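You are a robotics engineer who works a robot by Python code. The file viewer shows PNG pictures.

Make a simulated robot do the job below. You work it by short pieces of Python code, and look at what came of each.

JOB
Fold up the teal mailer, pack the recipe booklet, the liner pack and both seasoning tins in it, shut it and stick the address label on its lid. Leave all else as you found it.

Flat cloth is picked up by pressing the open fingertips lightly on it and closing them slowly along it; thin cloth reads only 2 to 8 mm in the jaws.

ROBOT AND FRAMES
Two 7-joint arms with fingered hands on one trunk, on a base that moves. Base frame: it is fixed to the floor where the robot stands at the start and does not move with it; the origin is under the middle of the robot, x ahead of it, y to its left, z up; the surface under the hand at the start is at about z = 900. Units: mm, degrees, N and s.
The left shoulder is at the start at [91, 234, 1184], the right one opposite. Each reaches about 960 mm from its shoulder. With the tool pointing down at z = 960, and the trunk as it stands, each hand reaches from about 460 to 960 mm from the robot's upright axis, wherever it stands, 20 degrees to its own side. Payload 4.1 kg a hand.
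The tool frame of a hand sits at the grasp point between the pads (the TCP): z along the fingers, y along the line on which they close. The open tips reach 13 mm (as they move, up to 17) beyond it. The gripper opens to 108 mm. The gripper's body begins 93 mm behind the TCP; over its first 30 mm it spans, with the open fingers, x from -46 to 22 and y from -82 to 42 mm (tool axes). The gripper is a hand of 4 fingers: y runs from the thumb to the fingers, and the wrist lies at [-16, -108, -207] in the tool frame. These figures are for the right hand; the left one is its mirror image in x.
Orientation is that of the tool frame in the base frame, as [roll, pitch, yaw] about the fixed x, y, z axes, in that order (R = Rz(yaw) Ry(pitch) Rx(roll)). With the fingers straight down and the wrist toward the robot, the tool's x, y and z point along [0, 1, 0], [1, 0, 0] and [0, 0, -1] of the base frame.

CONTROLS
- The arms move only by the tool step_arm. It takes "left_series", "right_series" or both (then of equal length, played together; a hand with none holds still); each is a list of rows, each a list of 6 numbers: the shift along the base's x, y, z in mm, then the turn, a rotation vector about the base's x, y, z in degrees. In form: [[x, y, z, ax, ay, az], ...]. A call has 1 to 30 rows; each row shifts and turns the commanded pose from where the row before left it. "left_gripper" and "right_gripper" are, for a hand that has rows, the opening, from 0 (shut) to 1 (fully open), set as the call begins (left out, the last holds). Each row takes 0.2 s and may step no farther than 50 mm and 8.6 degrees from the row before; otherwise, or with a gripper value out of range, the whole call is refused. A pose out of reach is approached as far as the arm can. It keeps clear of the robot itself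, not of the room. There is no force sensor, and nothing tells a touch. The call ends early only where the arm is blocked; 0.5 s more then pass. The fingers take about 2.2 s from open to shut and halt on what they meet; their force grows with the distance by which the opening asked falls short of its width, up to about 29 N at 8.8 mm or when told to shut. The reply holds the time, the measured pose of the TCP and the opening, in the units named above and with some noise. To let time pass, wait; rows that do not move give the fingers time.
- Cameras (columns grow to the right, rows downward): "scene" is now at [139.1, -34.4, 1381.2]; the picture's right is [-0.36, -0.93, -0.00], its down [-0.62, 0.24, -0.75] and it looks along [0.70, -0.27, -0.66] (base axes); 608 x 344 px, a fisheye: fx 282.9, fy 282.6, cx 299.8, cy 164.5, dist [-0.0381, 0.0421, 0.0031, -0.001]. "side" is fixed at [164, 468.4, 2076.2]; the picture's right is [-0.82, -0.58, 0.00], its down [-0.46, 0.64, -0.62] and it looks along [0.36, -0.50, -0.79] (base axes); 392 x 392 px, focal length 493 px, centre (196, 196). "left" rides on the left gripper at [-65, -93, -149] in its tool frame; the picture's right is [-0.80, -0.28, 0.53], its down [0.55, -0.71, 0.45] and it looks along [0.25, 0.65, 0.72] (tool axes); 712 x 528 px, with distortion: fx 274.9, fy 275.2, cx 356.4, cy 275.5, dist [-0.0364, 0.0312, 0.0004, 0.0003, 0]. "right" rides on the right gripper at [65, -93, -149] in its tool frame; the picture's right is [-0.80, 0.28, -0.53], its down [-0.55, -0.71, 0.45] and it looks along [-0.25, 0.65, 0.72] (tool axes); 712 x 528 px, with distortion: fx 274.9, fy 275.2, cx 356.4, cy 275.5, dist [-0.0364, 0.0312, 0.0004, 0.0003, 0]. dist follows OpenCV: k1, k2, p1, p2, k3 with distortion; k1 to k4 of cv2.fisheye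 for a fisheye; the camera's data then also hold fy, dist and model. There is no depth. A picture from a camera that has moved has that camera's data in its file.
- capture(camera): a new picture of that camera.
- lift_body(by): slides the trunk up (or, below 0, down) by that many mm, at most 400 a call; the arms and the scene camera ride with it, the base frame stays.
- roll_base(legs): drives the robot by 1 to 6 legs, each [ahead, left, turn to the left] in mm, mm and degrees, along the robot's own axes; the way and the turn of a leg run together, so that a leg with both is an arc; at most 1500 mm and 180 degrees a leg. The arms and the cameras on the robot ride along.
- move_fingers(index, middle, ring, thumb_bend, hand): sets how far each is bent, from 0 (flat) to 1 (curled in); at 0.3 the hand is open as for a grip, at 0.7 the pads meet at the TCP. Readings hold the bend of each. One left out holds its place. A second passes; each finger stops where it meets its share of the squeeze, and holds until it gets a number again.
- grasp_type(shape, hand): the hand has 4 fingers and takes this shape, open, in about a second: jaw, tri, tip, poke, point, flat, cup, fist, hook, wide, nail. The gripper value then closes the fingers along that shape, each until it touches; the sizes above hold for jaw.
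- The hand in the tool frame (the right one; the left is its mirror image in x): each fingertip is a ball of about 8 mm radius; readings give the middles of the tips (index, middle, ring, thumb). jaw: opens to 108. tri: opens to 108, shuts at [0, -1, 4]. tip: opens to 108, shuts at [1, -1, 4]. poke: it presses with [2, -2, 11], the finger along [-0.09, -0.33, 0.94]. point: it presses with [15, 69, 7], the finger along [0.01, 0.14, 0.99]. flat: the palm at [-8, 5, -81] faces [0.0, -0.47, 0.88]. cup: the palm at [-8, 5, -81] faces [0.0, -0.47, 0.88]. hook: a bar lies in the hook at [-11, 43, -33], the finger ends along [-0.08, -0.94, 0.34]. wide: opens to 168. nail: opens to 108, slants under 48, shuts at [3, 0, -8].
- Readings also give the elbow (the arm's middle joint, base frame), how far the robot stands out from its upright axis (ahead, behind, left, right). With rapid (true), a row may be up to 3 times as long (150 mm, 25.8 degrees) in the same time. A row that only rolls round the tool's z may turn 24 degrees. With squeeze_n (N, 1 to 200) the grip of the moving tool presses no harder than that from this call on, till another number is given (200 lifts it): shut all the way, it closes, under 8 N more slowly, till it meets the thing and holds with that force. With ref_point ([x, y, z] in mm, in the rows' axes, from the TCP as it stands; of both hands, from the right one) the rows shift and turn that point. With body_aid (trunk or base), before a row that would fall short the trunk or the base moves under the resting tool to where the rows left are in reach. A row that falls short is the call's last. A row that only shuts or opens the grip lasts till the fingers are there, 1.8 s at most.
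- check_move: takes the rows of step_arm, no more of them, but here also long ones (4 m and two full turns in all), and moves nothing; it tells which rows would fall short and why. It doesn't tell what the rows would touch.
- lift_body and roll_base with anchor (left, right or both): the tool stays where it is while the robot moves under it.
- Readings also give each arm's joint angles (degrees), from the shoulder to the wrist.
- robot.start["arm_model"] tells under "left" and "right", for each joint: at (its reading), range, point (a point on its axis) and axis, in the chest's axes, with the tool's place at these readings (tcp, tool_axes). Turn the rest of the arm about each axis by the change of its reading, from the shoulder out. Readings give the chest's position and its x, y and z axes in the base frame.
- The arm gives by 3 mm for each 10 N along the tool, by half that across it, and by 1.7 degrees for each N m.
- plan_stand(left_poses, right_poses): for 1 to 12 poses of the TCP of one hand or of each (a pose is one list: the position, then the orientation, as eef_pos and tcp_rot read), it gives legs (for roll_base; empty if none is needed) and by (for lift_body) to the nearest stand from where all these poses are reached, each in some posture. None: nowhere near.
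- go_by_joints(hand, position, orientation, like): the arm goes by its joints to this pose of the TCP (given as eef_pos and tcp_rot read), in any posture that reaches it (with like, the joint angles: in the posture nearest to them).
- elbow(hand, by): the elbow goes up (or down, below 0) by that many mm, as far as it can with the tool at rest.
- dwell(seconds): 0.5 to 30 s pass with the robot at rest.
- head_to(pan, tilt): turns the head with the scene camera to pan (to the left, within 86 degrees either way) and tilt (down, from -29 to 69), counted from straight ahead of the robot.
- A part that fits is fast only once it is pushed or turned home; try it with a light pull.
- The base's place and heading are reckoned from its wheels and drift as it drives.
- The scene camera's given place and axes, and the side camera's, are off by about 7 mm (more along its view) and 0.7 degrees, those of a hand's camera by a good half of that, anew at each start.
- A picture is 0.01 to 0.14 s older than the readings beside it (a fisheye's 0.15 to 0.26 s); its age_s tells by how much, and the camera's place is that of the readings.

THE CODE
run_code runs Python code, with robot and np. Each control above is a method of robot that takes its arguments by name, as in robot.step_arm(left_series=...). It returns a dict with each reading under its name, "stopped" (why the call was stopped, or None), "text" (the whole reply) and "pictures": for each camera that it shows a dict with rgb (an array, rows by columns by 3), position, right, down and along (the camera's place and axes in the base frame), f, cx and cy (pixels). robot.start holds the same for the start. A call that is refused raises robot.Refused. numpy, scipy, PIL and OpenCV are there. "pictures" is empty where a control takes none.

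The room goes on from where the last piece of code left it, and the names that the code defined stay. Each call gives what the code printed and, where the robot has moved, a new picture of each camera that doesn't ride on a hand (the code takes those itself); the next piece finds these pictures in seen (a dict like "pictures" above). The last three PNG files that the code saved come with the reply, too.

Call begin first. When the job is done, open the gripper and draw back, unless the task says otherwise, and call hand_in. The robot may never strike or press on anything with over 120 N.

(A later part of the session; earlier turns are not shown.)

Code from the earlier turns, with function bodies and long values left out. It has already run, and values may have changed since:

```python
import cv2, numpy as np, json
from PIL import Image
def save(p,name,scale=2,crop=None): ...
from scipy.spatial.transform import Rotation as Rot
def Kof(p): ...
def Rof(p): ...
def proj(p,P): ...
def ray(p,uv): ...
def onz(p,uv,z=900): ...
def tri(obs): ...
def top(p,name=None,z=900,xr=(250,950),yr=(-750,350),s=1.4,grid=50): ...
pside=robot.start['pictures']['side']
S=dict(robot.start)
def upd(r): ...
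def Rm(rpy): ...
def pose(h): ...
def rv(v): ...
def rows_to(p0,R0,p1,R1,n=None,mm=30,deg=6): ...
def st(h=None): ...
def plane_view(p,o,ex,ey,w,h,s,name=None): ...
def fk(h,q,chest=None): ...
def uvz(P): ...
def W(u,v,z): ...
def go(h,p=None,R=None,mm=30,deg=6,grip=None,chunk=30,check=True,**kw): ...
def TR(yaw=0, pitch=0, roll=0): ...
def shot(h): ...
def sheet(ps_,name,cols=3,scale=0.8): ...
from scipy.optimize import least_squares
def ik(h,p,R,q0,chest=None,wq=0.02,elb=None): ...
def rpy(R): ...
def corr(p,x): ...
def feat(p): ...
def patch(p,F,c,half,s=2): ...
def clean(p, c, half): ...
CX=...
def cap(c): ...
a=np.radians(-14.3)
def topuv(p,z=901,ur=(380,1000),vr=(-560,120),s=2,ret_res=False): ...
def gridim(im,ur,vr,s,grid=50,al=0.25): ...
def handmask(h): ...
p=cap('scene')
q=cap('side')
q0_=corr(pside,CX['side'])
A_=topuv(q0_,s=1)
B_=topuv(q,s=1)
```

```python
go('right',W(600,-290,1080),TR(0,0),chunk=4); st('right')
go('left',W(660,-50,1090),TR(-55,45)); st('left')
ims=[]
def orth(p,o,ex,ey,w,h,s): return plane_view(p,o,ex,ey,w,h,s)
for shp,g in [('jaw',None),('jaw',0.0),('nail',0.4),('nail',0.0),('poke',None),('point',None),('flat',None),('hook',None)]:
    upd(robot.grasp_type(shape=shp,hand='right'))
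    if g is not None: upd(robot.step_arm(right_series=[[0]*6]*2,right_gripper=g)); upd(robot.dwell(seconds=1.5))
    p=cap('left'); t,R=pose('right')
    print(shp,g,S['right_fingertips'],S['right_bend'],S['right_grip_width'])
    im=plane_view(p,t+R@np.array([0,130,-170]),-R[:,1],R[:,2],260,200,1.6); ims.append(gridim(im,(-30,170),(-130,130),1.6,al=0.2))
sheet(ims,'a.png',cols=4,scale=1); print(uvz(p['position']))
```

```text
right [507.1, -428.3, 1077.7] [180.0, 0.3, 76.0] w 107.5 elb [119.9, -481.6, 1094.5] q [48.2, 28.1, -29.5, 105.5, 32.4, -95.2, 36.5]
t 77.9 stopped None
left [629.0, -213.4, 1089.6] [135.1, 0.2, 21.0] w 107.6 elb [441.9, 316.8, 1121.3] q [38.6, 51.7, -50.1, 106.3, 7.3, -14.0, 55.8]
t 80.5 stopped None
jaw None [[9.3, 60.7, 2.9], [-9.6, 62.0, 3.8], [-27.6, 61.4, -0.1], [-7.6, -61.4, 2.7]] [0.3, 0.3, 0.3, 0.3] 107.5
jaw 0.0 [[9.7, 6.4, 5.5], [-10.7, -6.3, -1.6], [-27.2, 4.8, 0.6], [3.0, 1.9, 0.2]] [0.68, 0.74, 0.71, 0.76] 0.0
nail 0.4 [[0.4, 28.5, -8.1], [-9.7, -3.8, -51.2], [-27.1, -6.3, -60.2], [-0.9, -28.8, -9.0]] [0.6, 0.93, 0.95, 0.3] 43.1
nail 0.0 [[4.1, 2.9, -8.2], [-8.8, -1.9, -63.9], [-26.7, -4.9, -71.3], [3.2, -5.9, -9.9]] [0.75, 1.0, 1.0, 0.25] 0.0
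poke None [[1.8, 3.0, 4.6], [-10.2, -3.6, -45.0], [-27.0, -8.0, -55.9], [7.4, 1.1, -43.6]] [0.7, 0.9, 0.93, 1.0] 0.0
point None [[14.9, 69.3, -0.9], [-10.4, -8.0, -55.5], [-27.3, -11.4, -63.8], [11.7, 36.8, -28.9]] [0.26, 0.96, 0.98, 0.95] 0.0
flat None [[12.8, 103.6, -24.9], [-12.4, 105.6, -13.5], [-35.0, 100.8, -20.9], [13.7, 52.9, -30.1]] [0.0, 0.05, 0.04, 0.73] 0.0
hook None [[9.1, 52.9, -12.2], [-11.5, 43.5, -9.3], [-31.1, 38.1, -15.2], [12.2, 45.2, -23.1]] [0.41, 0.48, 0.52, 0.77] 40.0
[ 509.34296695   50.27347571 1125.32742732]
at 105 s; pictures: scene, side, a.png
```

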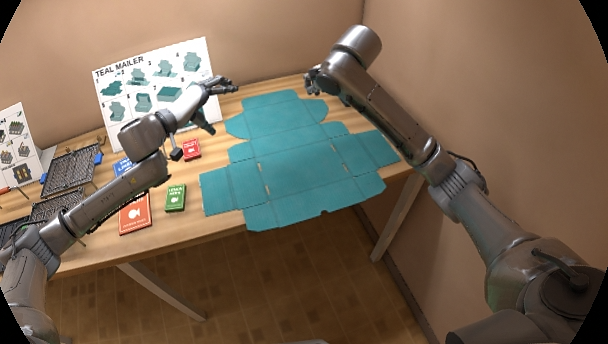

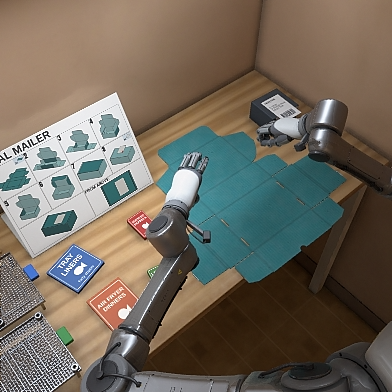

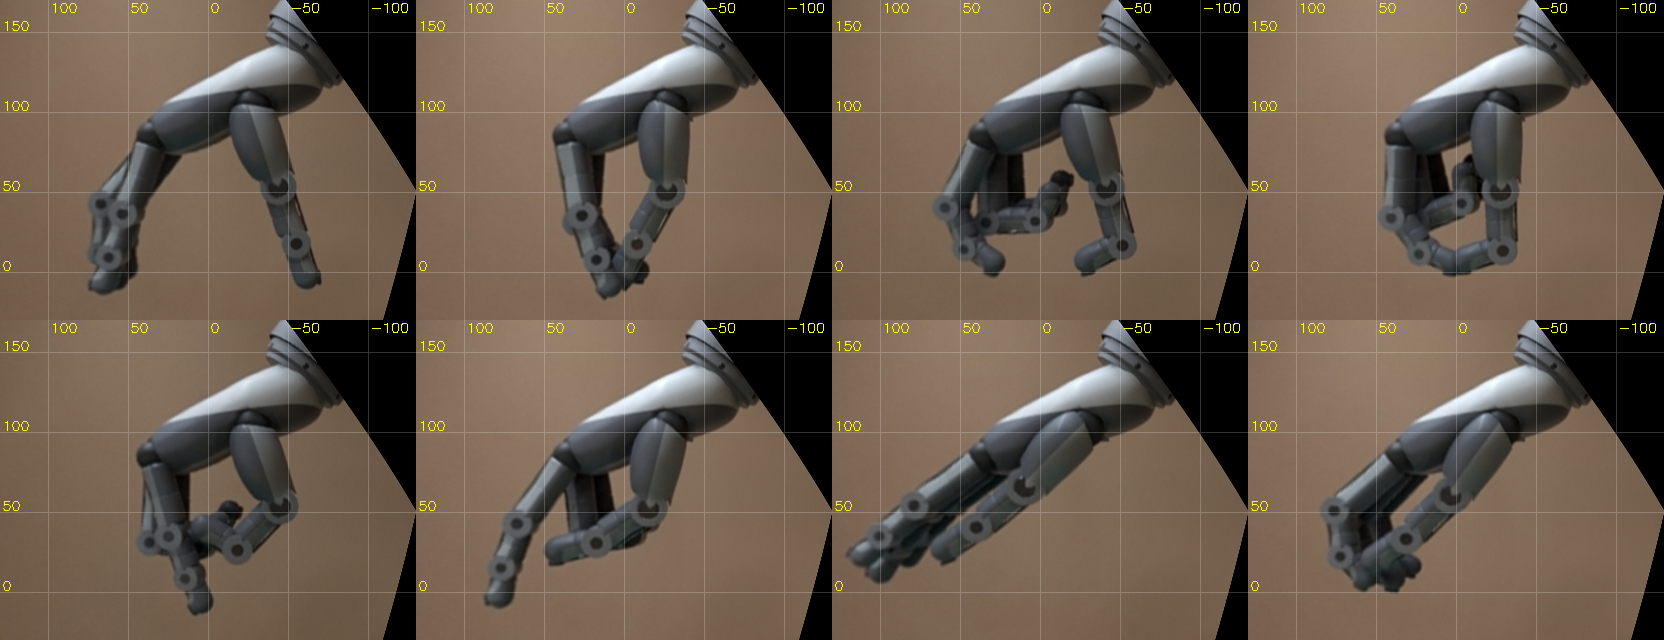

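```python
import inspect
BOX=dict(u=568.5,v=-227.5,yaw=-0.7)
ANG=dict(F=0,B=0,FL=0,FR=0,BL=0,BR=0,L=0,L1=0,L2=0,R=0,R1=0,R2=0,lid=0,DL=0,DR=0,T=0)
Z0=900.4
def BR_(b=None): b=b or BOX; return rv([0,0,np.degrees(a)+b['yaw']])
def Bp(x,y=None,z=None,b=None):
    b=b or BOX; P=np.array(x if y is None else [x,y,z],float)
    return P@BR_(b).T+W(b['u'],b['v'],Z0)
def toB(P,b=None): b=b or BOX; return (np.array(P,float)-W(b['u'],b['v'],Z0))@BR_(b)
def BRot(yaw=0,pitch=0,roll=0): return TR(yaw+BOX['yaw'],pitch,roll)
def child(par,o,ang,d2):
    # par=(origin,e1,e2,n); o: 2D hinge point in parent; d2: outward direction in parent 2D; child coords (s outward, t along hinge)
    O,e1,e2,n=par; d=d2[0]*e1+d2[1]*e2; t=np.cross(n,d); c,s_=np.cos(np.radians(ang)),np.sin(np.radians(ang))
    return (O+o[0]*e1+o[1]*e2,c*d+s_*n,t,c*n-s_*d)
def frames(A=None):
    A={**ANG,**(A or {})}; F={}
    F['base']=(np.zeros(3),np.array([1.,0,0]),np.array([0,1.,0]),np.array([0,0,1.]))
    F['F']=child(F['base'],(-80.5,0),A['F'],(-1,0)); F['B']=child(F['base'],(80.5,0),A['B'],(1,0))
    F['FL']=child(F['F'],(0,-119),A['FL'],(0,-1)); F['FR']=child(F['F'],(0,119),A['FR'],(0,1))
    F['BL']=child(F['B'],(0,119),A['BL'],(0,1)); F['BR']=child(F['B'],(0,-119),A['BR'],(0,-1))
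    for k,sg in(('L',1),('R',-1)):
        F[k]=child(F['base'],(0,sg*121.5),A[k],(0,sg)); F[k+'1']=child(F[k],(83.5,0),A[k+'1'],(1,0)); F[k+'2']=child(F[k+'1'],(6.5,0),A[k+'2'],(1,0))
    F['lid']=child(F['B'],(82.5,0),A['lid'],(1,0))
    F['DL']=child(F['lid'],(0,110.5),A['DL'],(0,1)); F['DR']=child(F['lid'],(0,-110.5),A['DR'],(0,-1)); F['T']=child(F['lid'],(158,0),A['T'],(1,0))
    return F
ear=np.array([(0,3),(72,3),(75,6),(75,65),(50,77),(0,81)]); dust=np.array([(0,3),(15,7),(30,16),(48,34),(62,53),(74,71),(74,125),(0,152)])
POLY={'base':[(-80.5,-121.5),(80.5,-121.5),(80.5,121.5),(-80.5,121.5)],'F':[(0,-119),(84,-119),(84,119),(0,119)],'B':[(0,-119),(82.5,-119),(82.5,119),(0,119)],
 'FL':ear,'FR':ear*[1,-1],'BL':ear*[1,-1],'BR':ear,'lid':[(0,-110.5),(158,-110.5),(158,110.5),(0,110.5)],'DL':dust*[1,-1],'DR':dust,
 'T':[(0,-105),(60,-105),(72,-100),(77,-88),(77,88),(72,100),(60,105),(0,105)]}
for k in 'LR':
    POLY[k]=[(0,-82),(83.5,-82),(83.5,82),(0,82)]; POLY[k+'1']=[(0,-78),(6.5,-78),(6.5,78),(0,78)]; POLY[k+'2']=[(0,-78),(82,-75),(82,75),(0,78)]
def pp(F,k,s_,t,n=0): O,e1,e2,nn=F[k]; return O+s_*e1+t*e2+n*nn
def wire(A=None,b=None):
    F=frames(A); out={k:Bp(np.array([pp(F,k,*q) for q in POLY[k]]),b=b) for k in POLY}
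    for i,(sx,sy) in enumerate([(1,1),(1,-1),(-1,1),(-1,-1)]):
        out['slot%d'%i]=Bp(np.array([[sx*26,sy*112,0],[sx*59,sy*112,0],[sx*59,sy*116.5,0],[sx*26,sy*116.5,0]]),b=b)
    return out
def over(p,scale=2,crop=None,A=None,b=None,pts=None,draw=True,ticks=True):
    im=p['rgb']; H,Wd=im.shape[:2]; crop=crop or (0,0,Wd,H)
    im=cv2.resize(np.ascontiguousarray(im[crop[1]:crop[3],crop[0]:crop[2]]),None,fx=scale,fy=scale,interpolation=cv2.INTER_CUBIC)
    f=lambda uv:(uv-crop[:2]+0.5)*scale-0.5
    ov=im.copy()
    if draw:
        for k,P in wire(A,b).items():
            for i in range(len(P)):
                uv=proj(p,np.linspace(P[i],P[(i+1)%len(P)],8))
                if np.abs(uv).max()<1500: cv2.polylines(ov,[(f(uv)*16).astype(np.int32)],False,(255,255,0),1,cv2.LINE_AA,4)
    im=cv2.addWeighted(ov,0.6,im,0.4,0)
    if pts is not None:
        for uv in f(proj(p,pts)): cv2.circle(im,tuple(int(x) for x in uv),3,(255,0,0),-1)
    if ticks:
        stp=50 if scale<2.5 else 20
        for x in range(-(-crop[0]//stp)*stp,crop[2],stp): c=int((x-crop[0]+0.5)*scale); cv2.line(im,(c,0),(c,6),(255,255,255),1); cv2.putText(im,str(x),(c+2,14),0,0.35,(255,255,255),1)
        for y in range(-(-crop[1]//stp)*stp,crop[3],stp): c=int((y-crop[1]+0.5)*scale); cv2.line(im,(0,c),(6,c),(255,255,255),1); cv2.putText(im,str(y),(8,c+4),0,0.35,(255,255,255),1)
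    return im
def show(ims,name='a.png',cols=2): sheet(ims,name,cols=cols,scale=1)
CMD={}
def sync(hs=('left','right'),n=3):
    acc={h:[] for h in hs}
    for i in range(n):
        upd(robot.dwell(seconds=0.5))
        for h in hs: acc[h].append(pose(h))
    for h in hs: CMD[h]=(np.mean([x[0] for x in acc[h]],0),Rot.from_matrix([x[1] for x in acc[h]]).mean().as_matrix())
def tips(h):
    t,R=pose(h); return np.array(S[h+'_fingertips'])@R.T+t
def at(local,P,R): return (np.array(P,float)-R@np.array(local,float),R)
def path(left=None,right=None,mm=25,deg=6,chunk=30,check=True,dry=False,**kw):
    wp={h:(w if isinstance(w,list) else [w]) for h,w in(('left',left),('right',right)) if w is not None}
    N=max(len(w) for w in wp.values()); cur={h:CMD[h] for h in wp}; rows={h:[] for h in wp}; poses={h:[] for h in wp}
    for i in range(N):
        tg={h:wp[h][min(i,len(wp[h])-1)] for h in wp}
        n=max(len(rows_to(*cur[h],*tg[h],mm=mm,deg=deg)) for h in wp)
        for h in wp:
            rr=rows_to(*cur[h],*tg[h],n=n); rows[h]+=rr; p_,R_=cur[h]
            for r_ in rr: p_=p_+r_[:3]; R_=rv(r_[3:])@R_; poses[h].append((p_,R_))
            cur[h]=(np.array(tg[h][0],float),tg[h][1])
    n=len(next(iter(rows.values())))
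    if check:
        idx=np.unique(np.linspace(0,n-1,min(n,30)).round().astype(int)); args={}
        for h in wp:
            c0=CMD[h]; L=[]
            for i in idx: L+=rows_to(*c0,*poses[h][i],n=1); c0=poses[h][i]
            args[h+'_series']=L
        c=robot.check_move(**args)
        if 'fall short' in c['text'] or 'every row is in reach' not in c['text']: print('CHECK',len(idx),c['text'].split('\n')[0:2]); return False
    if dry: return True
    for i in range(0,n,chunk):
        upd(robot.step_arm(**{h+'_series':[[float(x) for x in r_] for r_ in rows[h][i:i+chunk]] for h in wp},**kw))
        for h in wp: CMD[h]=poses[h][min(i+chunk,n)-1]
        if S['stopped']:
            print('STOP',S['stopped']); sync(tuple(wp)); return False
        er=uvz(S['right_elbow']); el=uvz(S['left_elbow'])
        if er[1]<-615 or (er[0]>360 and er[2]<1000) or (el[0]>360 and el[2]<1020): print('ELBOW',er.round(),el.round()); return False
    return True
def rep(hs=('left','right')):
    for h in hs:
        t,R=pose(h); print(h,'tcpB',toB(t).round(1),'err',((t-CMD[h][0])@BR_()).round(1),np.degrees(Rot.from_matrix(R@CMD[h][1].T).as_rotvec()).round(1),'elb',uvz(S[h+'_elbow']).round(),'q',np.round(S[h+'_joint angles']).astype(int),'w',S[h+'_grip_width'])
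        print('   tipsB',toB(tips(h)).round(1).tolist(),S[h+'_bend'])
sync()
upd(robot.grasp_type(shape='flat',hand='right'))
print(path(right=(Bp(-240,-110,120),BRot(20,35)),chunk=5))
print(path(left=(Bp(25,20,90),BRot(-80,0))))
rep(); p=cap('left'); q=cap('right'); show([over(p,1.3),over(q,1.3)])
```

```text
True
True
left tcpB [23.  19.7 89.8] err [-2.  -0.3 -0.2] [ 0.1 -0.1 -0.4] elb [ 429.   95. 1436.] q [ 111   21 -142   88   67   13   55] w 107.6
   tipsB [[24.3, -42.4, 86.5], [43.7, -39.0, 85.6], [61.3, -36.4, 89.8], [19.0, 81.2, 87.5]] [0.3, 0.3, 0.3, 0.3]
right tcpB [-240.4 -110.6  121.8] err [-0.4 -0.6  1.8] [ 0.2  0.1 -0.3] elb [-180. -544. 1090.] q [-16  59 -21 144   7 -28  38] w 103.7
   tipsB [[-178.8, -76.0, 202.9], [-159.7, -94.5, 204.5], [-161.8, -119.3, 202.8], [-219.8, -88.5, 177.0]] [0.0, 0.0, 0.0, 0.3]
at 115 s; pictures: scene, side, a.png
```

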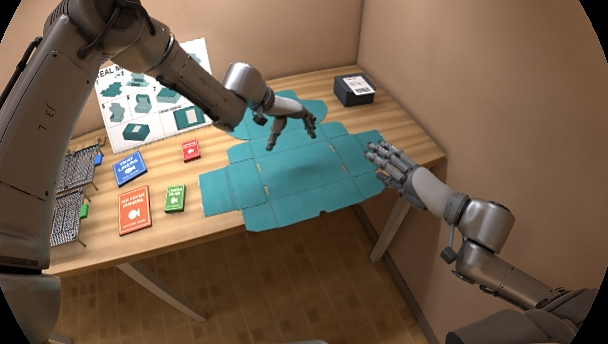

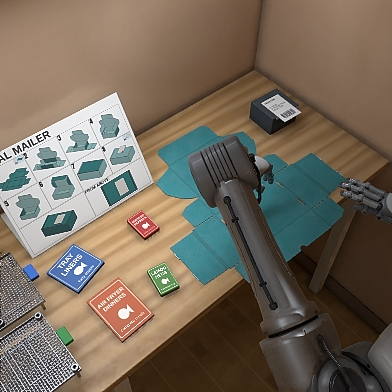

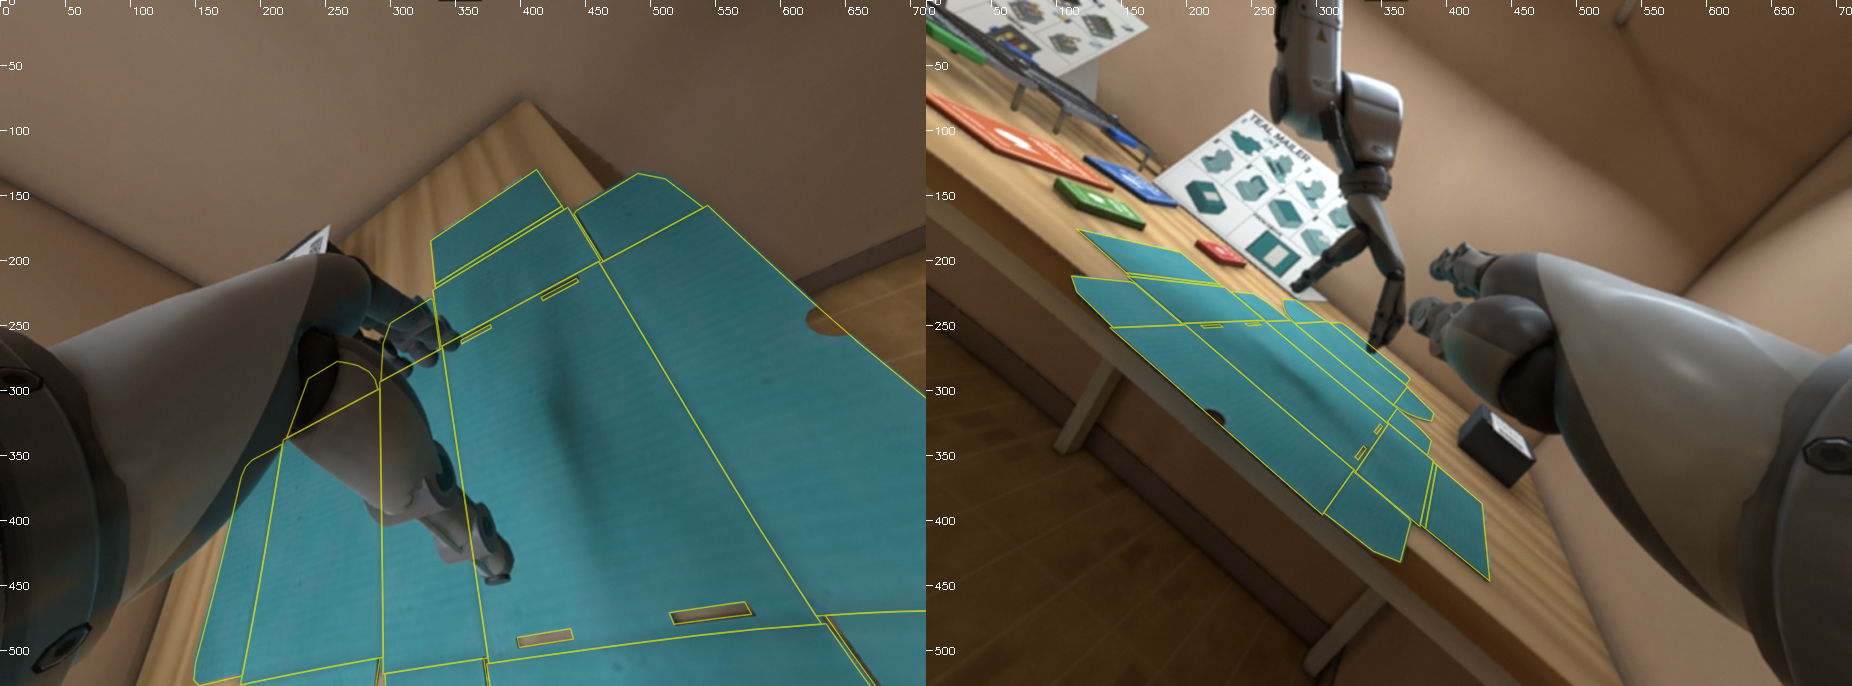

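```python
Rl=BRot(-80,0)
path(left=(Bp(25,20,25),Rl))
for z in (16,13,11,9):
    path(left=(Bp(25,20,z),Rl),check=False); upd(robot.dwell(seconds=0.5)); print(z); rep(['left'])
```

```text
16
left tcpB [22.9 20.2 16.8] err [-2.1  0.2  0.8] [ 0.1 -0.1 -0.5] elb [ 453.  111. 1362.] q [ 100   21 -135   83   65    7   48] w 107.6
   tipsB [[24.0, -41.9, 13.5], [43.4, -38.5, 12.6], [61.1, -36.0, 16.8], [19.0, 81.7, 14.5]] [0.3, 0.3, 0.3, 0.3]
13
left tcpB [21.5 20.  15.2] err [-3.5  0.   2.2] [-0.2 -0.1 -0.5] elb [ 451.  109. 1362.] q [ 100   21 -135   83   65    7   48] w 106.9
   tipsB [[22.6, -42.1, 12.2], [40.5, -38.9, 10.6], [59.7, -36.2, 15.6], [17.6, 81.5, 12.6]] [0.3, 0.3, 0.3, 0.3]
11
left tcpB [22.2 19.5 14.6] err [-2.8 -0.5  3.6] [-0.8 -0.2 -0.6] elb [ 452.  114. 1359.] q [  99   22 -134   83   65    7   48] w 106.9
   tipsB [[23.3, -42.6, 12.2], [40.9, -39.6, 11.2], [60.3, -36.7, 15.7], [18.4, 81.0, 11.4]] [0.3, 0.3, 0.3, 0.3]
9
left tcpB [22.4 19.4 14.3] err [-2.6 -0.6  5.3] [-1.  -0.1 -0.7] elb [ 456.  117. 1357.] q [  99   22 -134   83   65    7   47] w 106.0
   tipsB [[23.4, -42.7, 12.1], [41.1, -39.7, 11.1], [60.4, -36.8, 15.6], [18.8, 80.9, 10.9]] [0.3, 0.3, 0.3, 0.3]
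at 121 s; pictures: scene, side
```

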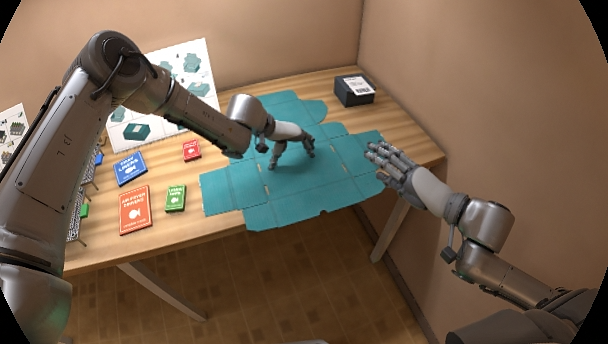

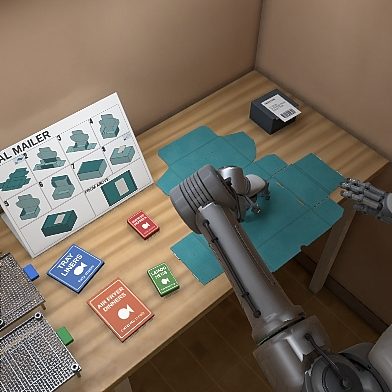

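```python
mid=np.array(S['right_fingertips'][1]); print(mid)
def fw(th,r=66,y=-25,off=9.5):
    t=np.radians(th); return Bp(-80.5-r*np.cos(t)-off*np.sin(t),y,r*np.sin(t)-off*np.cos(t))
Rr=BRot(5,38)
ok=path(right=[at(mid,Bp(-215,-40,100),Rr),at(mid,Bp(-205,-25,-22),Rr),at(mid,Bp(-147,-25,-22),Rr)],chunk=5); rep(['right'])
if ok:
    ok=path(right=[at(mid,fw(t),BRot(5,38-max(0,t-30)*0.15)) for t in range(0,61,10)],mm=12); rep()
    p=cap('left'); q=cap('right'); show([over(p,1.1,A=dict(F=60)),over(q,1.1,A=dict(F=60))])
```

```text
[-11.7 114.1 -21.3]
right tcpB [-225.8  -19.6 -106.6] err [-1.3  0.4  2.4] [ 0.5 -0.1 -0.2] elb [-202. -261.  939.] q [-26  10 -26 110 -24  -8  24] w 103.7
   tipsB [[-161.8, -2.9, -21.8], [-148.2, -25.6, -19.7], [-156.5, -49.1, -22.0], [-203.3, -4.1, -50.0]] [0.0, 0.0, 0.0, 0.3]
left tcpB [24.  18.8 19.1] err [-1.  -1.2 10.1] [-0.8 -0.4 -0.6] elb [ 452.  113. 1364.] q [ 100   21 -135   83   65    7   48] w 107.5
   tipsB [[26.2, -43.6, 15.8], [43.6, -40.4, 15.8], [62.0, -37.4, 20.3], [21.4, 81.2, 15.9]] [0.3, 0.3, 0.3, 0.29]
right tcpB [-209.1  -21.7  -27.3] err [-3.3 -1.1  1. ] [ 0.3  0.  -0.3] elb [-169. -327.  938.] q [-19  19 -32 124 -22 -32  30] w 103.7
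   tipsB [[-138.5, -4.2, 51.9], [-125.0, -25.8, 50.4], [-133.3, -50.4, 51.8], [-182.1, -5.6, 27.2]] [0.0, 0.02, 0.0, 0.3]
at 129 s; pictures: scene, side, a.png
```

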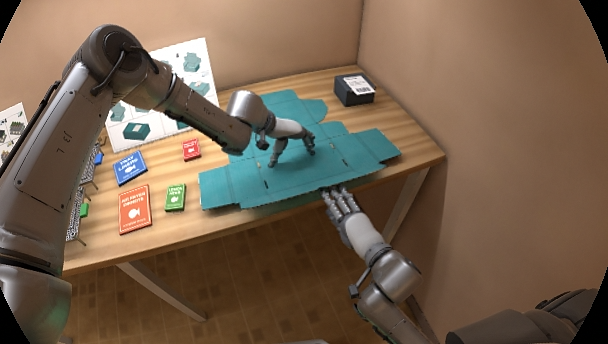

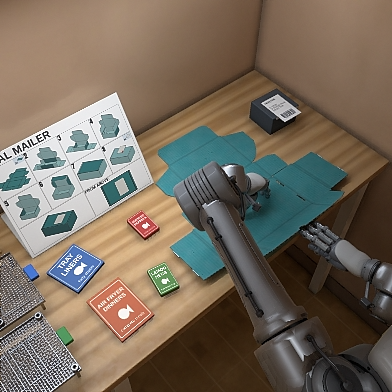

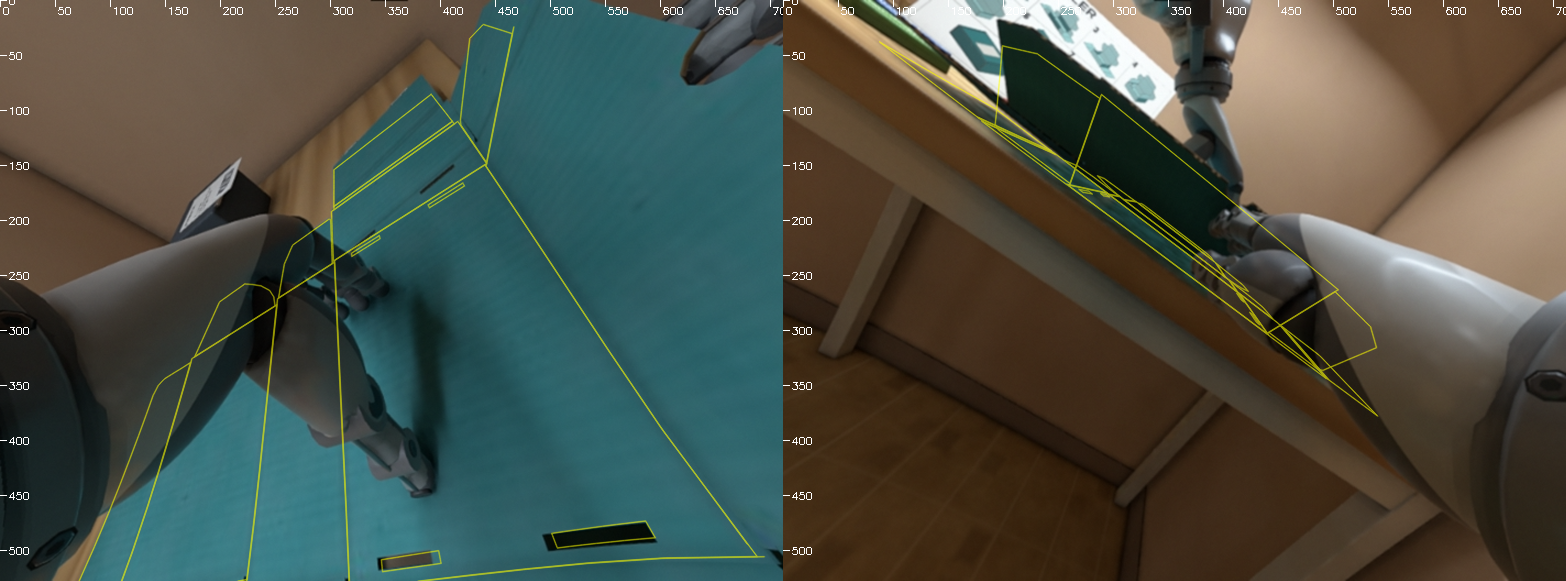

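```python
ok=path(right=[at(mid,fw(t),BRot(5,38-max(0,t-30)*0.15)) for t in range(70,101,10)],mm=8); rep()
p=cap('left'); q=cap('right')
ok=path(right=at(mid,Bp(-150,-25,75),BRot(5,28)),mm=10); upd(robot.dwell(seconds=1)); rep(['left'])
p2=cap('left'); q2=cap('right'); show([over(p,1,A=dict(F=100)),over(q,1,A=dict(F=100)),over(p2,1,A=dict(F=75)),over(q2,1,A=dict(F=75))])
```

```text
left tcpB [25.3 20.2 14.4] err [0.3 0.2 5.4] [-1.  -0.1 -0.4] elb [ 452.  116. 1358.] q [  99   22 -134   83   65    6   47] w 103.5
   tipsB [[27.7, -41.1, 11.7], [44.4, -38.9, 11.6], [63.6, -35.9, 15.7], [22.0, 79.2, 10.5]] [0.31, 0.3, 0.3, 0.33]
right tcpB [-168.5  -23.1   -2.2] err [ 1.9 -1.8  2.7] [ 0.4 -0.2 -0.4] elb [-101. -362.  933.] q [ -8  21 -34 128 -14 -49  30] w 103.7
   tipsB [[-90.3, -5.2, 69.4], [-76.2, -28.2, 75.9], [-85.2, -51.4, 69.0], [-136.2, -6.8, 49.2]] [0.0, 0.0, 0.0, 0.3]
left tcpB [25.  20.2 14.6] err [0.  0.2 5.6] [-1.1 -0.3 -0.6] elb [ 453.  118. 1354.] q [  99   22 -134   83   65    6   47] w 104.1
   tipsB [[27.2, -41.1, 12.0], [45.5, -39.0, 10.4], [63.1, -36.0, 16.1], [22.0, 81.0, 11.5]] [0.31, 0.3, 0.3, 0.32]
at 134 s; pictures: scene, side, a.png
```

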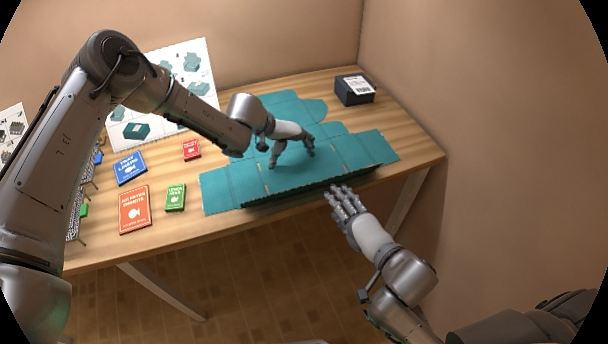

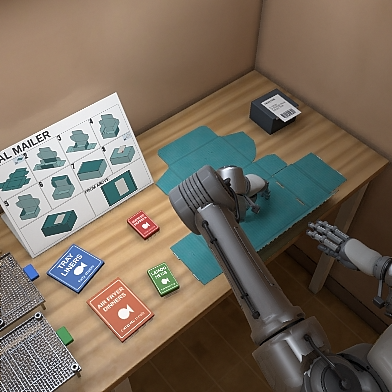

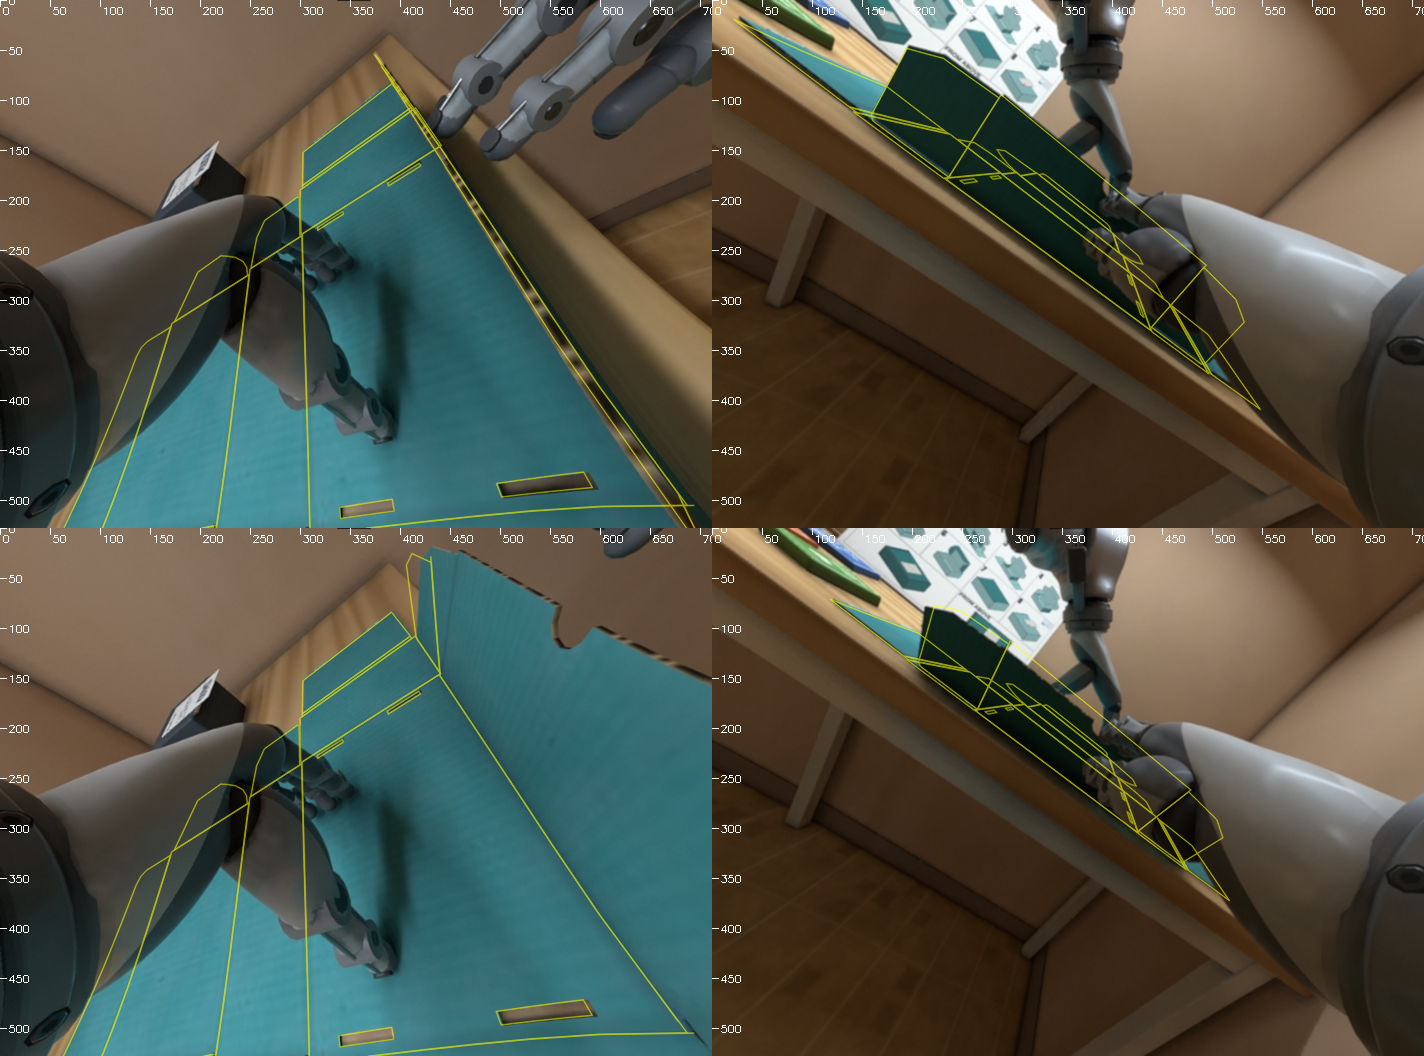

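```python
def fit(obs,free,A0=None,b0=None,apply=False):
    # obs: (pic, uv, panel, (s,t)) point  or (pic, uv, panel, (s,t),(s2,t2)) line
    A0={**ANG,**(A0 or {})}; b0=dict(b0 or BOX)
    def unpack(x):
        A=dict(A0); b=dict(b0)
        for k,v_ in zip(free,x): (b if k in b else A)[k]=v_
        return A,b
    rays=[ray(o[0],o[1])[0] for o in obs]
    def f(x):
        A,b=unpack(x); F=frames(A); out=[]
        for o,d in zip(obs,rays):
            P=Bp(pp(F,o[2],*o[3]),b=b)-o[0]['position']
            if len(o)==4: out+=list(np.cross(d,P/np.linalg.norm(P))*o[0]['f'])
            else:
                Q=Bp(pp(F,o[2],*o[4]),b=b)-o[0]['position']; n=np.cross(P,Q); out.append(d@n/np.linalg.norm(n)*o[0]['f'])
        return out
    s=least_squares(f,[b0[k] if k in b0 else A0[k] for k in free]); A,b=unpack(s.x)
    print({k:round(float(v_),1) for k,v_ in zip(free,s.x)},'res px',np.abs(s.fun).max().round(1))
    if apply: ANG.update(A); BOX.update(b)
    return A,b
fit([(p2,(510,50),'F',(84,-100),(84,100)),(p2,(660,120),'F',(84,-100),(84,100))],['F'],dict(F=60))
fit([(p,(560,345),'F',(84,-100),(84,100))],['F'],dict(F=100))
upd(robot.dwell(seconds=10)); p3=cap('left')
show([over(p2,1.5,(400,0,712,200),draw=False),over(p3,1.5,(400,0,712,200),draw=False)])
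```

```text
{'F': 62.4} res px 1.5
{'F': 99.7} res px 0.0
at 144 s; pictures: scene, side, a.png
```

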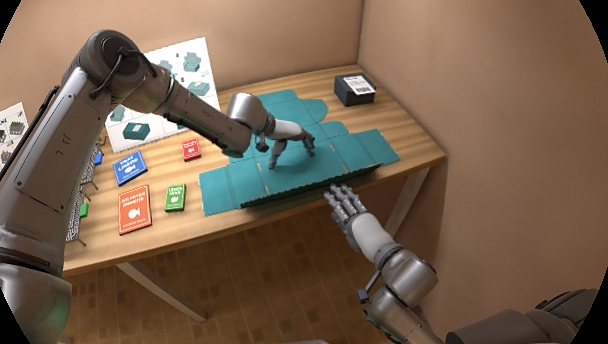

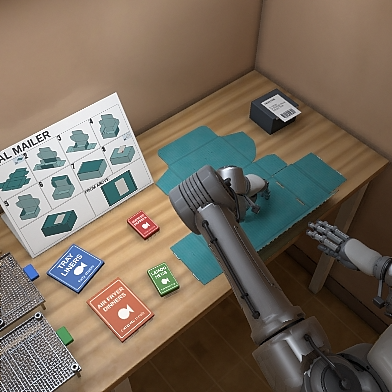

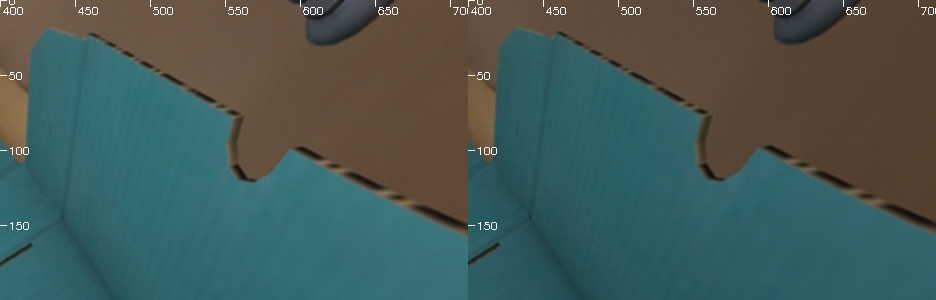

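```python
ok=path(right=[at(mid,fw(t,r=62),BRot(5,38-max(0,t-30)*0.15)) for t in (70,85,100,110,120,127)],mm=8); rep()
p=cap('left')
ok=path(right=[at(mid,fw(100,r=66),BRot(5,26)),at(mid,Bp(-135,-25,75),BRot(5,26))],mm=10); upd(robot.dwell(seconds=0.5))
p2=cap('left'); show([over(p,1,A=dict(F=127)),over(p2,1,A=dict(F=90))])
```

```text
left tcpB [25.3 20.6 14.2] err [0.3 0.6 5.2] [-1.  -0.2 -0.3] elb [ 452.  119. 1356.] q [  99   22 -134   83   65    6   47] w 104.0
   tipsB [[27.8, -40.7, 11.5], [46.3, -39.2, 10.4], [63.7, -35.4, 15.5], [22.0, 81.4, 11.2]] [0.3, 0.3, 0.3, 0.32]
right tcpB [-146.9  -23.    -7.4] err [ 0.7 -1.3  2.3] [ 0.2 -0.4  0.1] elb [ -66. -372.  930.] q [ -3  22 -35 125 -10 -54  30] w 103.7
   tipsB [[-64.3, -3.9, 58.8], [-49.4, -25.4, 59.5], [-58.8, -50.1, 58.4], [-111.4, -6.0, 41.6]] [0.0, 0.0, 0.0, 0.3]
at 151 s; pictures: scene, side, a.png
```

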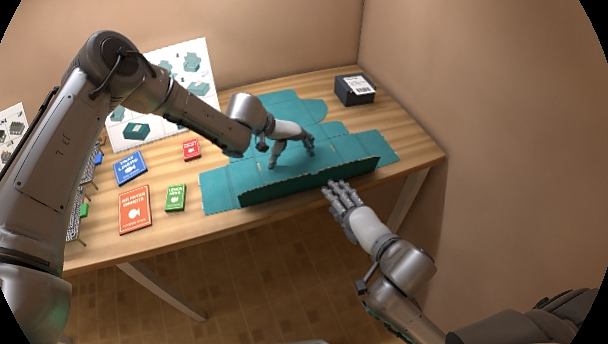

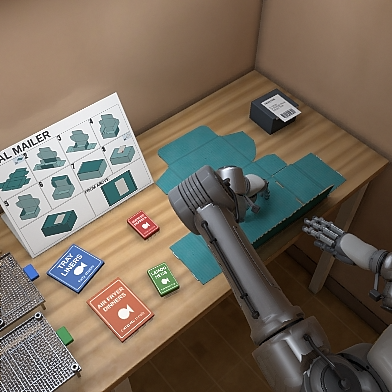

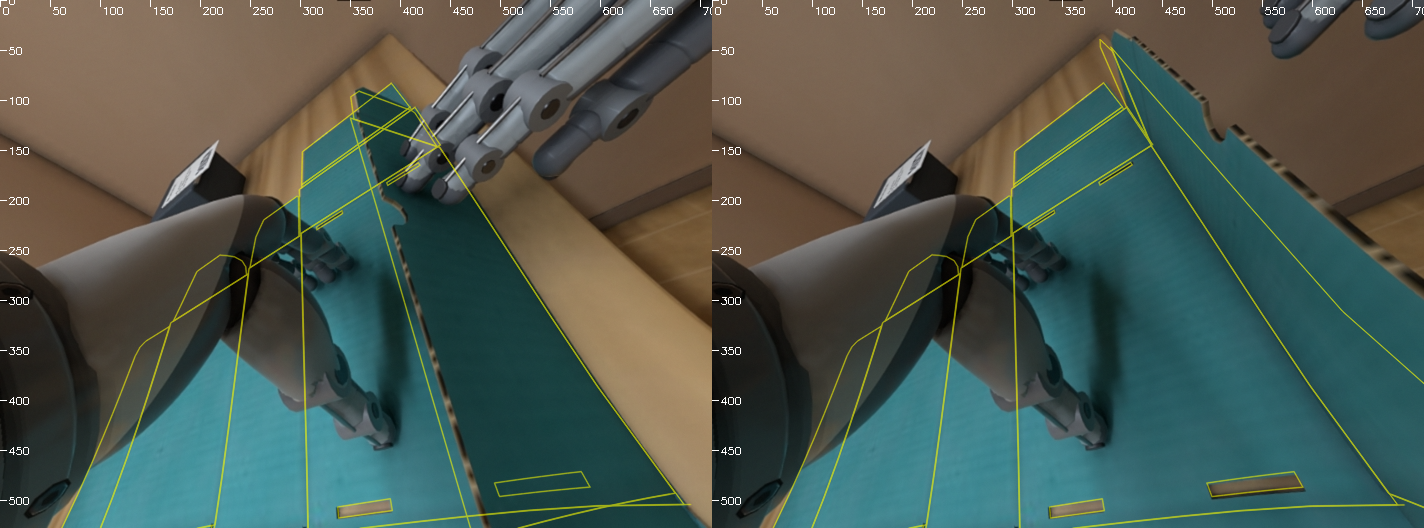

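```python
fit([(p,(440,375),'F',(84,-100),(84,100))],['F'],dict(F=120))
fit([(p2,(588,182),'F',(84,-100),(84,100))],['F'],dict(F=80))
ok=path(right=[at(mid,fw(t,r=62),BRot(5,38-max(0,t-30)*0.15)) for t in (85,100,110,120,127,134)],mm=8)
p=cap('left')
ok=path(right=[at(mid,fw(100,r=66),BRot(5,26)),at(mid,Bp(-135,-25,75),BRot(5,26))],mm=10); upd(robot.dwell(seconds=0.5))
p2=cap('left'); show([over(p,1,A=dict(F=131)),over(p2,1,A=dict(F=90))])
```

```text
{'F': 122.3} res px 0.0
{'F': 81.1} res px 0.0
at 157 s; pictures: scene, side, a.png
```

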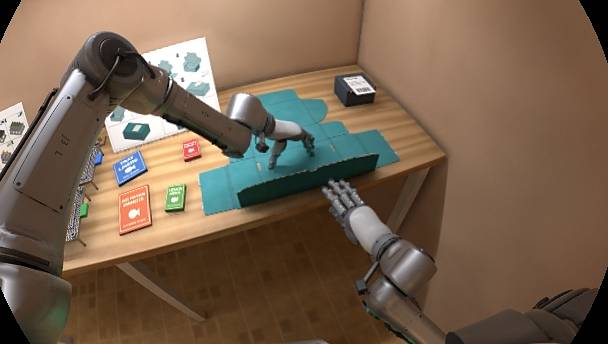

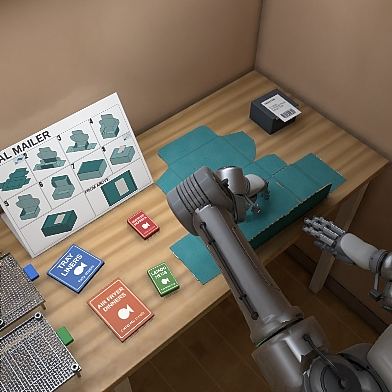

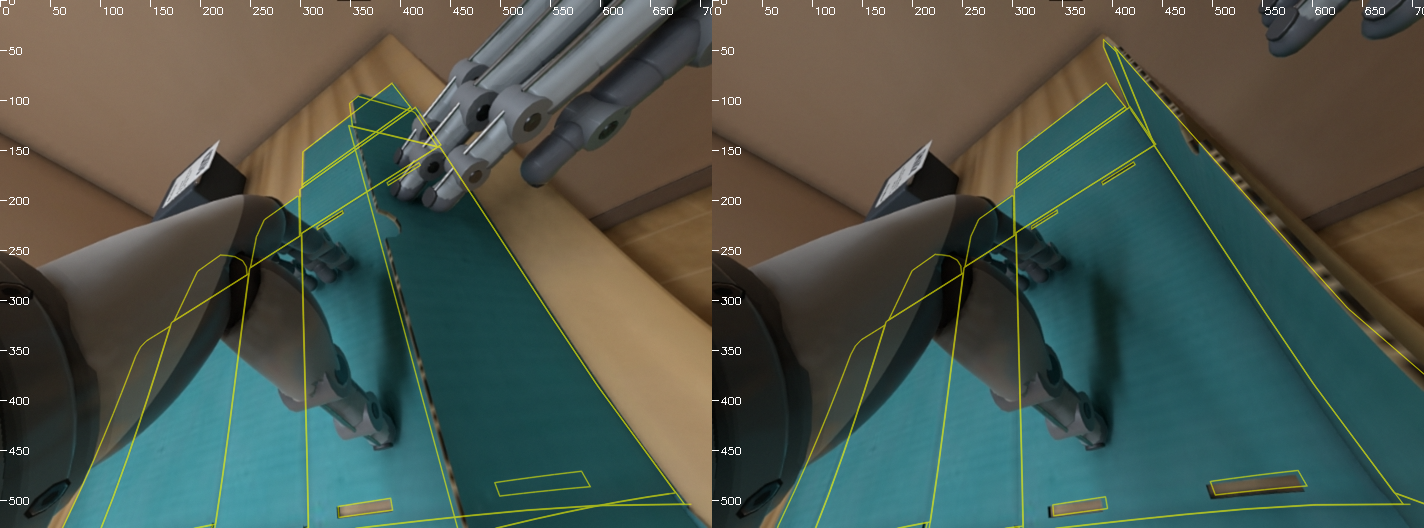

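```python
ANG['F']=89.5
path(right=at(mid,Bp(-200,-60,150),BRot(5,20)))
path(left=(Bp(25,20,12),Rl),check=False)
path(left=(Bp(-5,20,12),Rl),mm=6,check=False); rep(['left'])
path(left=(Bp(-5,20,130),Rl))
BOX['u']-=30
p=cap('left')
upd(robot.grasp_type(shape='nail',hand='left')); upd(robot.step_arm(left_series=[[0]*6],left_gripper=0.42))
path(left=(Bp(235,170,100),BRot(-90,0)))
upd(robot.grasp_type(shape='point',hand='right')); idxR=np.array(S['right_fingertips'][0]); print(S['right_fingertips'],S['left_fingertips'])
path(right=at(idxR,Bp(25,-30,130),BRot(0,0)),chunk=5); rep()
p2=cap('left'); q=cap('right'); show([over(p,0.9),over(p2,0.9),over(q,0.9)],cols=3)
```

```text
CHECK 5 ['right hand would fall short: row 4, 5 (row 4: joint 3, 4 at its end (1 is at the shoulder); short by 22.0 mm and 1.0 degrees; the last pose is in reach with the trunk moved by 50.0 mm; with body_aid the robot looks for a place from which the rows are in reach)', 'right fingertips at the last pose, as now bent (base frame): [[279.0, -344.0, 1053.0], [287.0, -370.0, 1052.0], [272.0, -391.0, 1052.0], [232.0, -334.0, 1040.0]]']
left tcpB [-3.6 20.9 14.6] err [1.4 0.9 2.6] [-0.9 -0.2  0.1] elb [ 462.  157. 1336.] q [  94   28 -122   90   58   -6   46] w 103.6
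   tipsB [[-0.7, -40.3, 11.8], [16.8, -37.9, 11.8], [35.1, -34.8, 15.8], [-7.4, 81.7, 11.7]] [0.3, 0.3, 0.3, 0.32]
CHECK 11 ['left hand would fall short: row 11 (row 11: joint 3 at its end (1 is at the shoulder); short by 15.0 mm and 1.0 degrees; the last pose is in reach with the trunk moved by -50.0 mm; with body_aid the robot looks for a place from which the rows are in reach)', 'left fingertips at the last pose, as now bent (base frame): [[728.0, -278.0, 1008.0], [746.0, -248.0, 1051.0], [764.0, -248.0, 1060.0], [745.0, -219.0, 1009.0]]']
[[15.7, 69.0, -1.2], [-11.2, -7.8, -59.2], [-26.8, -10.2, -65.2], [10.2, 35.9, -29.8]] [[-0.9, 30.1, -8.2], [9.9, -3.6, -50.6], [26.6, -7.3, -60.4], [2.2, -31.4, -9.6]]
left tcpB [ 25.1  22.  130.5] err [0.1 1.6 0.5] [-0.1  0.  -0.1] elb [ 424.  115. 1479.] q [ 117   26 -137   98   74    7   48] w 45.7
   tipsB [[30.8, -8.9, 139.1], [34.3, 27.4, 181.1], [50.1, 33.9, 190.9], [21.9, 53.3, 140.0]] [0.59, 0.93, 0.95, 0.3]
right tcpB [-43. -49. 130.] err [ 1.  -3.3  1.2] [ 0.3  0.1 -0.3] elb [ 164. -400. 1004.] q [  32   20  -25  123   20 -106   33] w 104.0
   tipsB [[21.9, -34.8, 128.8], [-51.6, -60.3, 192.1], [-54.1, -76.0, 197.7], [-9.1, -38.8, 158.6]] [0.29, 1.0, 1.0, 0.99]
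at 168 s; pictures: scene, side, a.png
```

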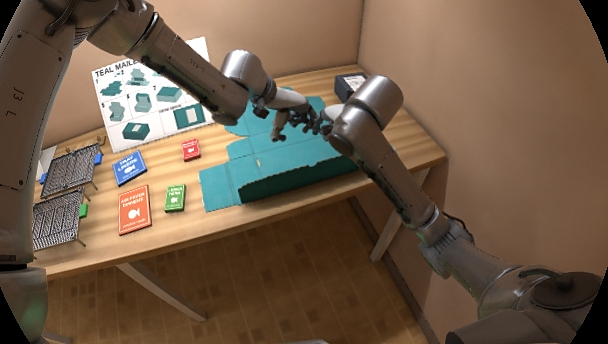

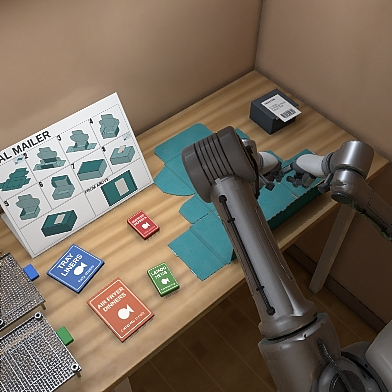

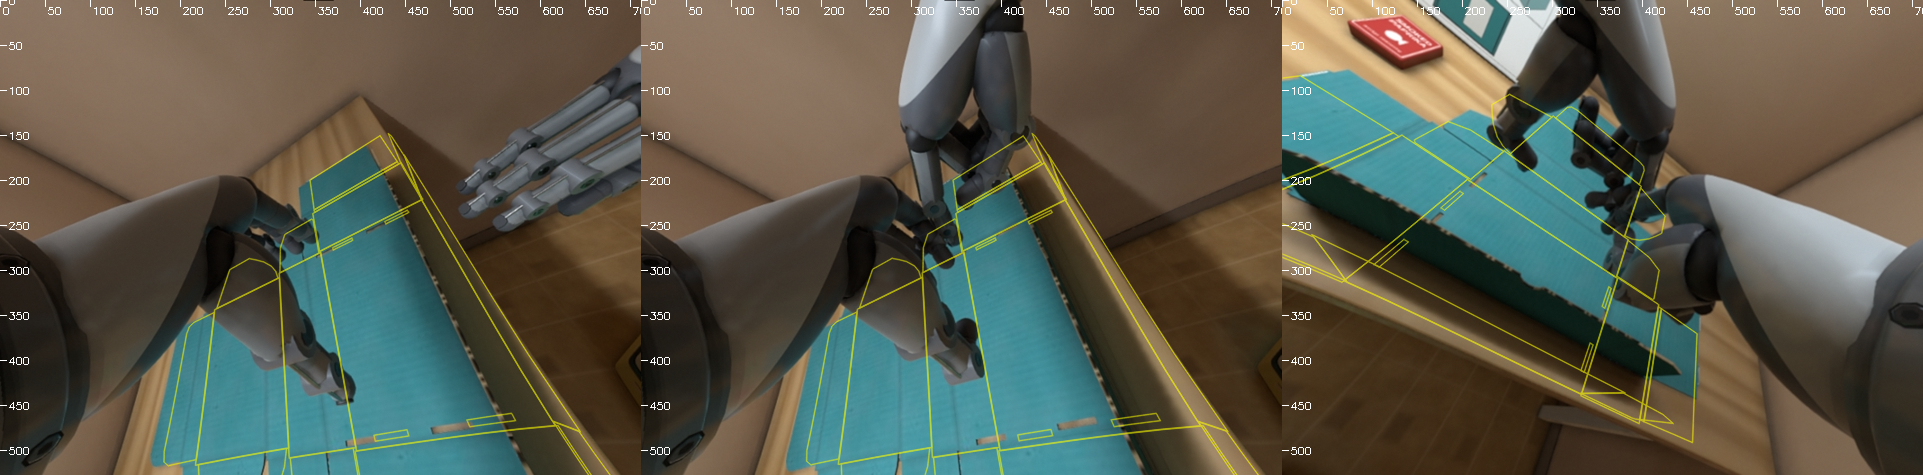

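```python
class Fail(Exception): pass
def P_(*a_,**k):
    if not path(*a_,**k): raise Fail()
fit([(p,(445,484),'base',(42.5,114.2)),(p,(503,473),'base',(-42.5,114.2))],['u','v','yaw'])
P_(left=(Bp(25,90,135),Rl))
upd(robot.elbow(hand='left',by=-150)); rep(['left'])
P_(left=(Bp(225,180,100),BRot(-90,0))); rep()
q=cap('right'); s_=cap('scene')
im=gridim(topuv(s_,s=1.3),(380,1000),(-560,120),1.3); show([im,gridim(topuv(q,s=1.3),(380,1000),(-560,120),1.3)])
```

```text
{'u': 554.2, 'v': -226.5, 'yaw': 1.1} res px 18.4
left tcpB [ 23.6  92.1 134.2] err [-1.4  2.1 -0.8] [-0.2 -0.1 -0.3] elb [ 457.  264. 1373.] q [  94   45 -106   85  -55   27  149] w 45.9
   tipsB [[29.2, 61.1, 142.8], [32.7, 97.5, 184.8], [48.5, 104.0, 194.6], [20.5, 123.5, 143.7]] [0.59, 0.93, 0.95, 0.3]
left tcpB [224.6 179.3  99.4] err [-0.4 -0.7 -0.6] [-0.1  0.3 -0.2] elb [ 456.  160. 1239.] q [  82   22 -135   12   11   71   87] w 45.8
   tipsB [[224.5, 149.4, 107.3], [234.8, 183.0, 149.9], [251.6, 186.7, 159.6], [227.0, 210.7, 108.9]] [0.59, 0.93, 0.95, 0.3]
right tcpB [-42.9 -48.6 130.7] err [ 1.1 -2.9  1.9] [ 0.2 -0.1 -0.4] elb [ 165. -402. 1005.] q [  32   21  -25  123   20 -105   33] w 0.2
   tipsB [[25.6, -34.6, 131.2], [-51.8, -59.8, 192.8], [-54.3, -75.5, 198.4], [-9.1, -38.3, 159.4]] [0.28, 1.0, 1.0, 0.99]
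at 175 s; pictures: scene, side, a.png
```

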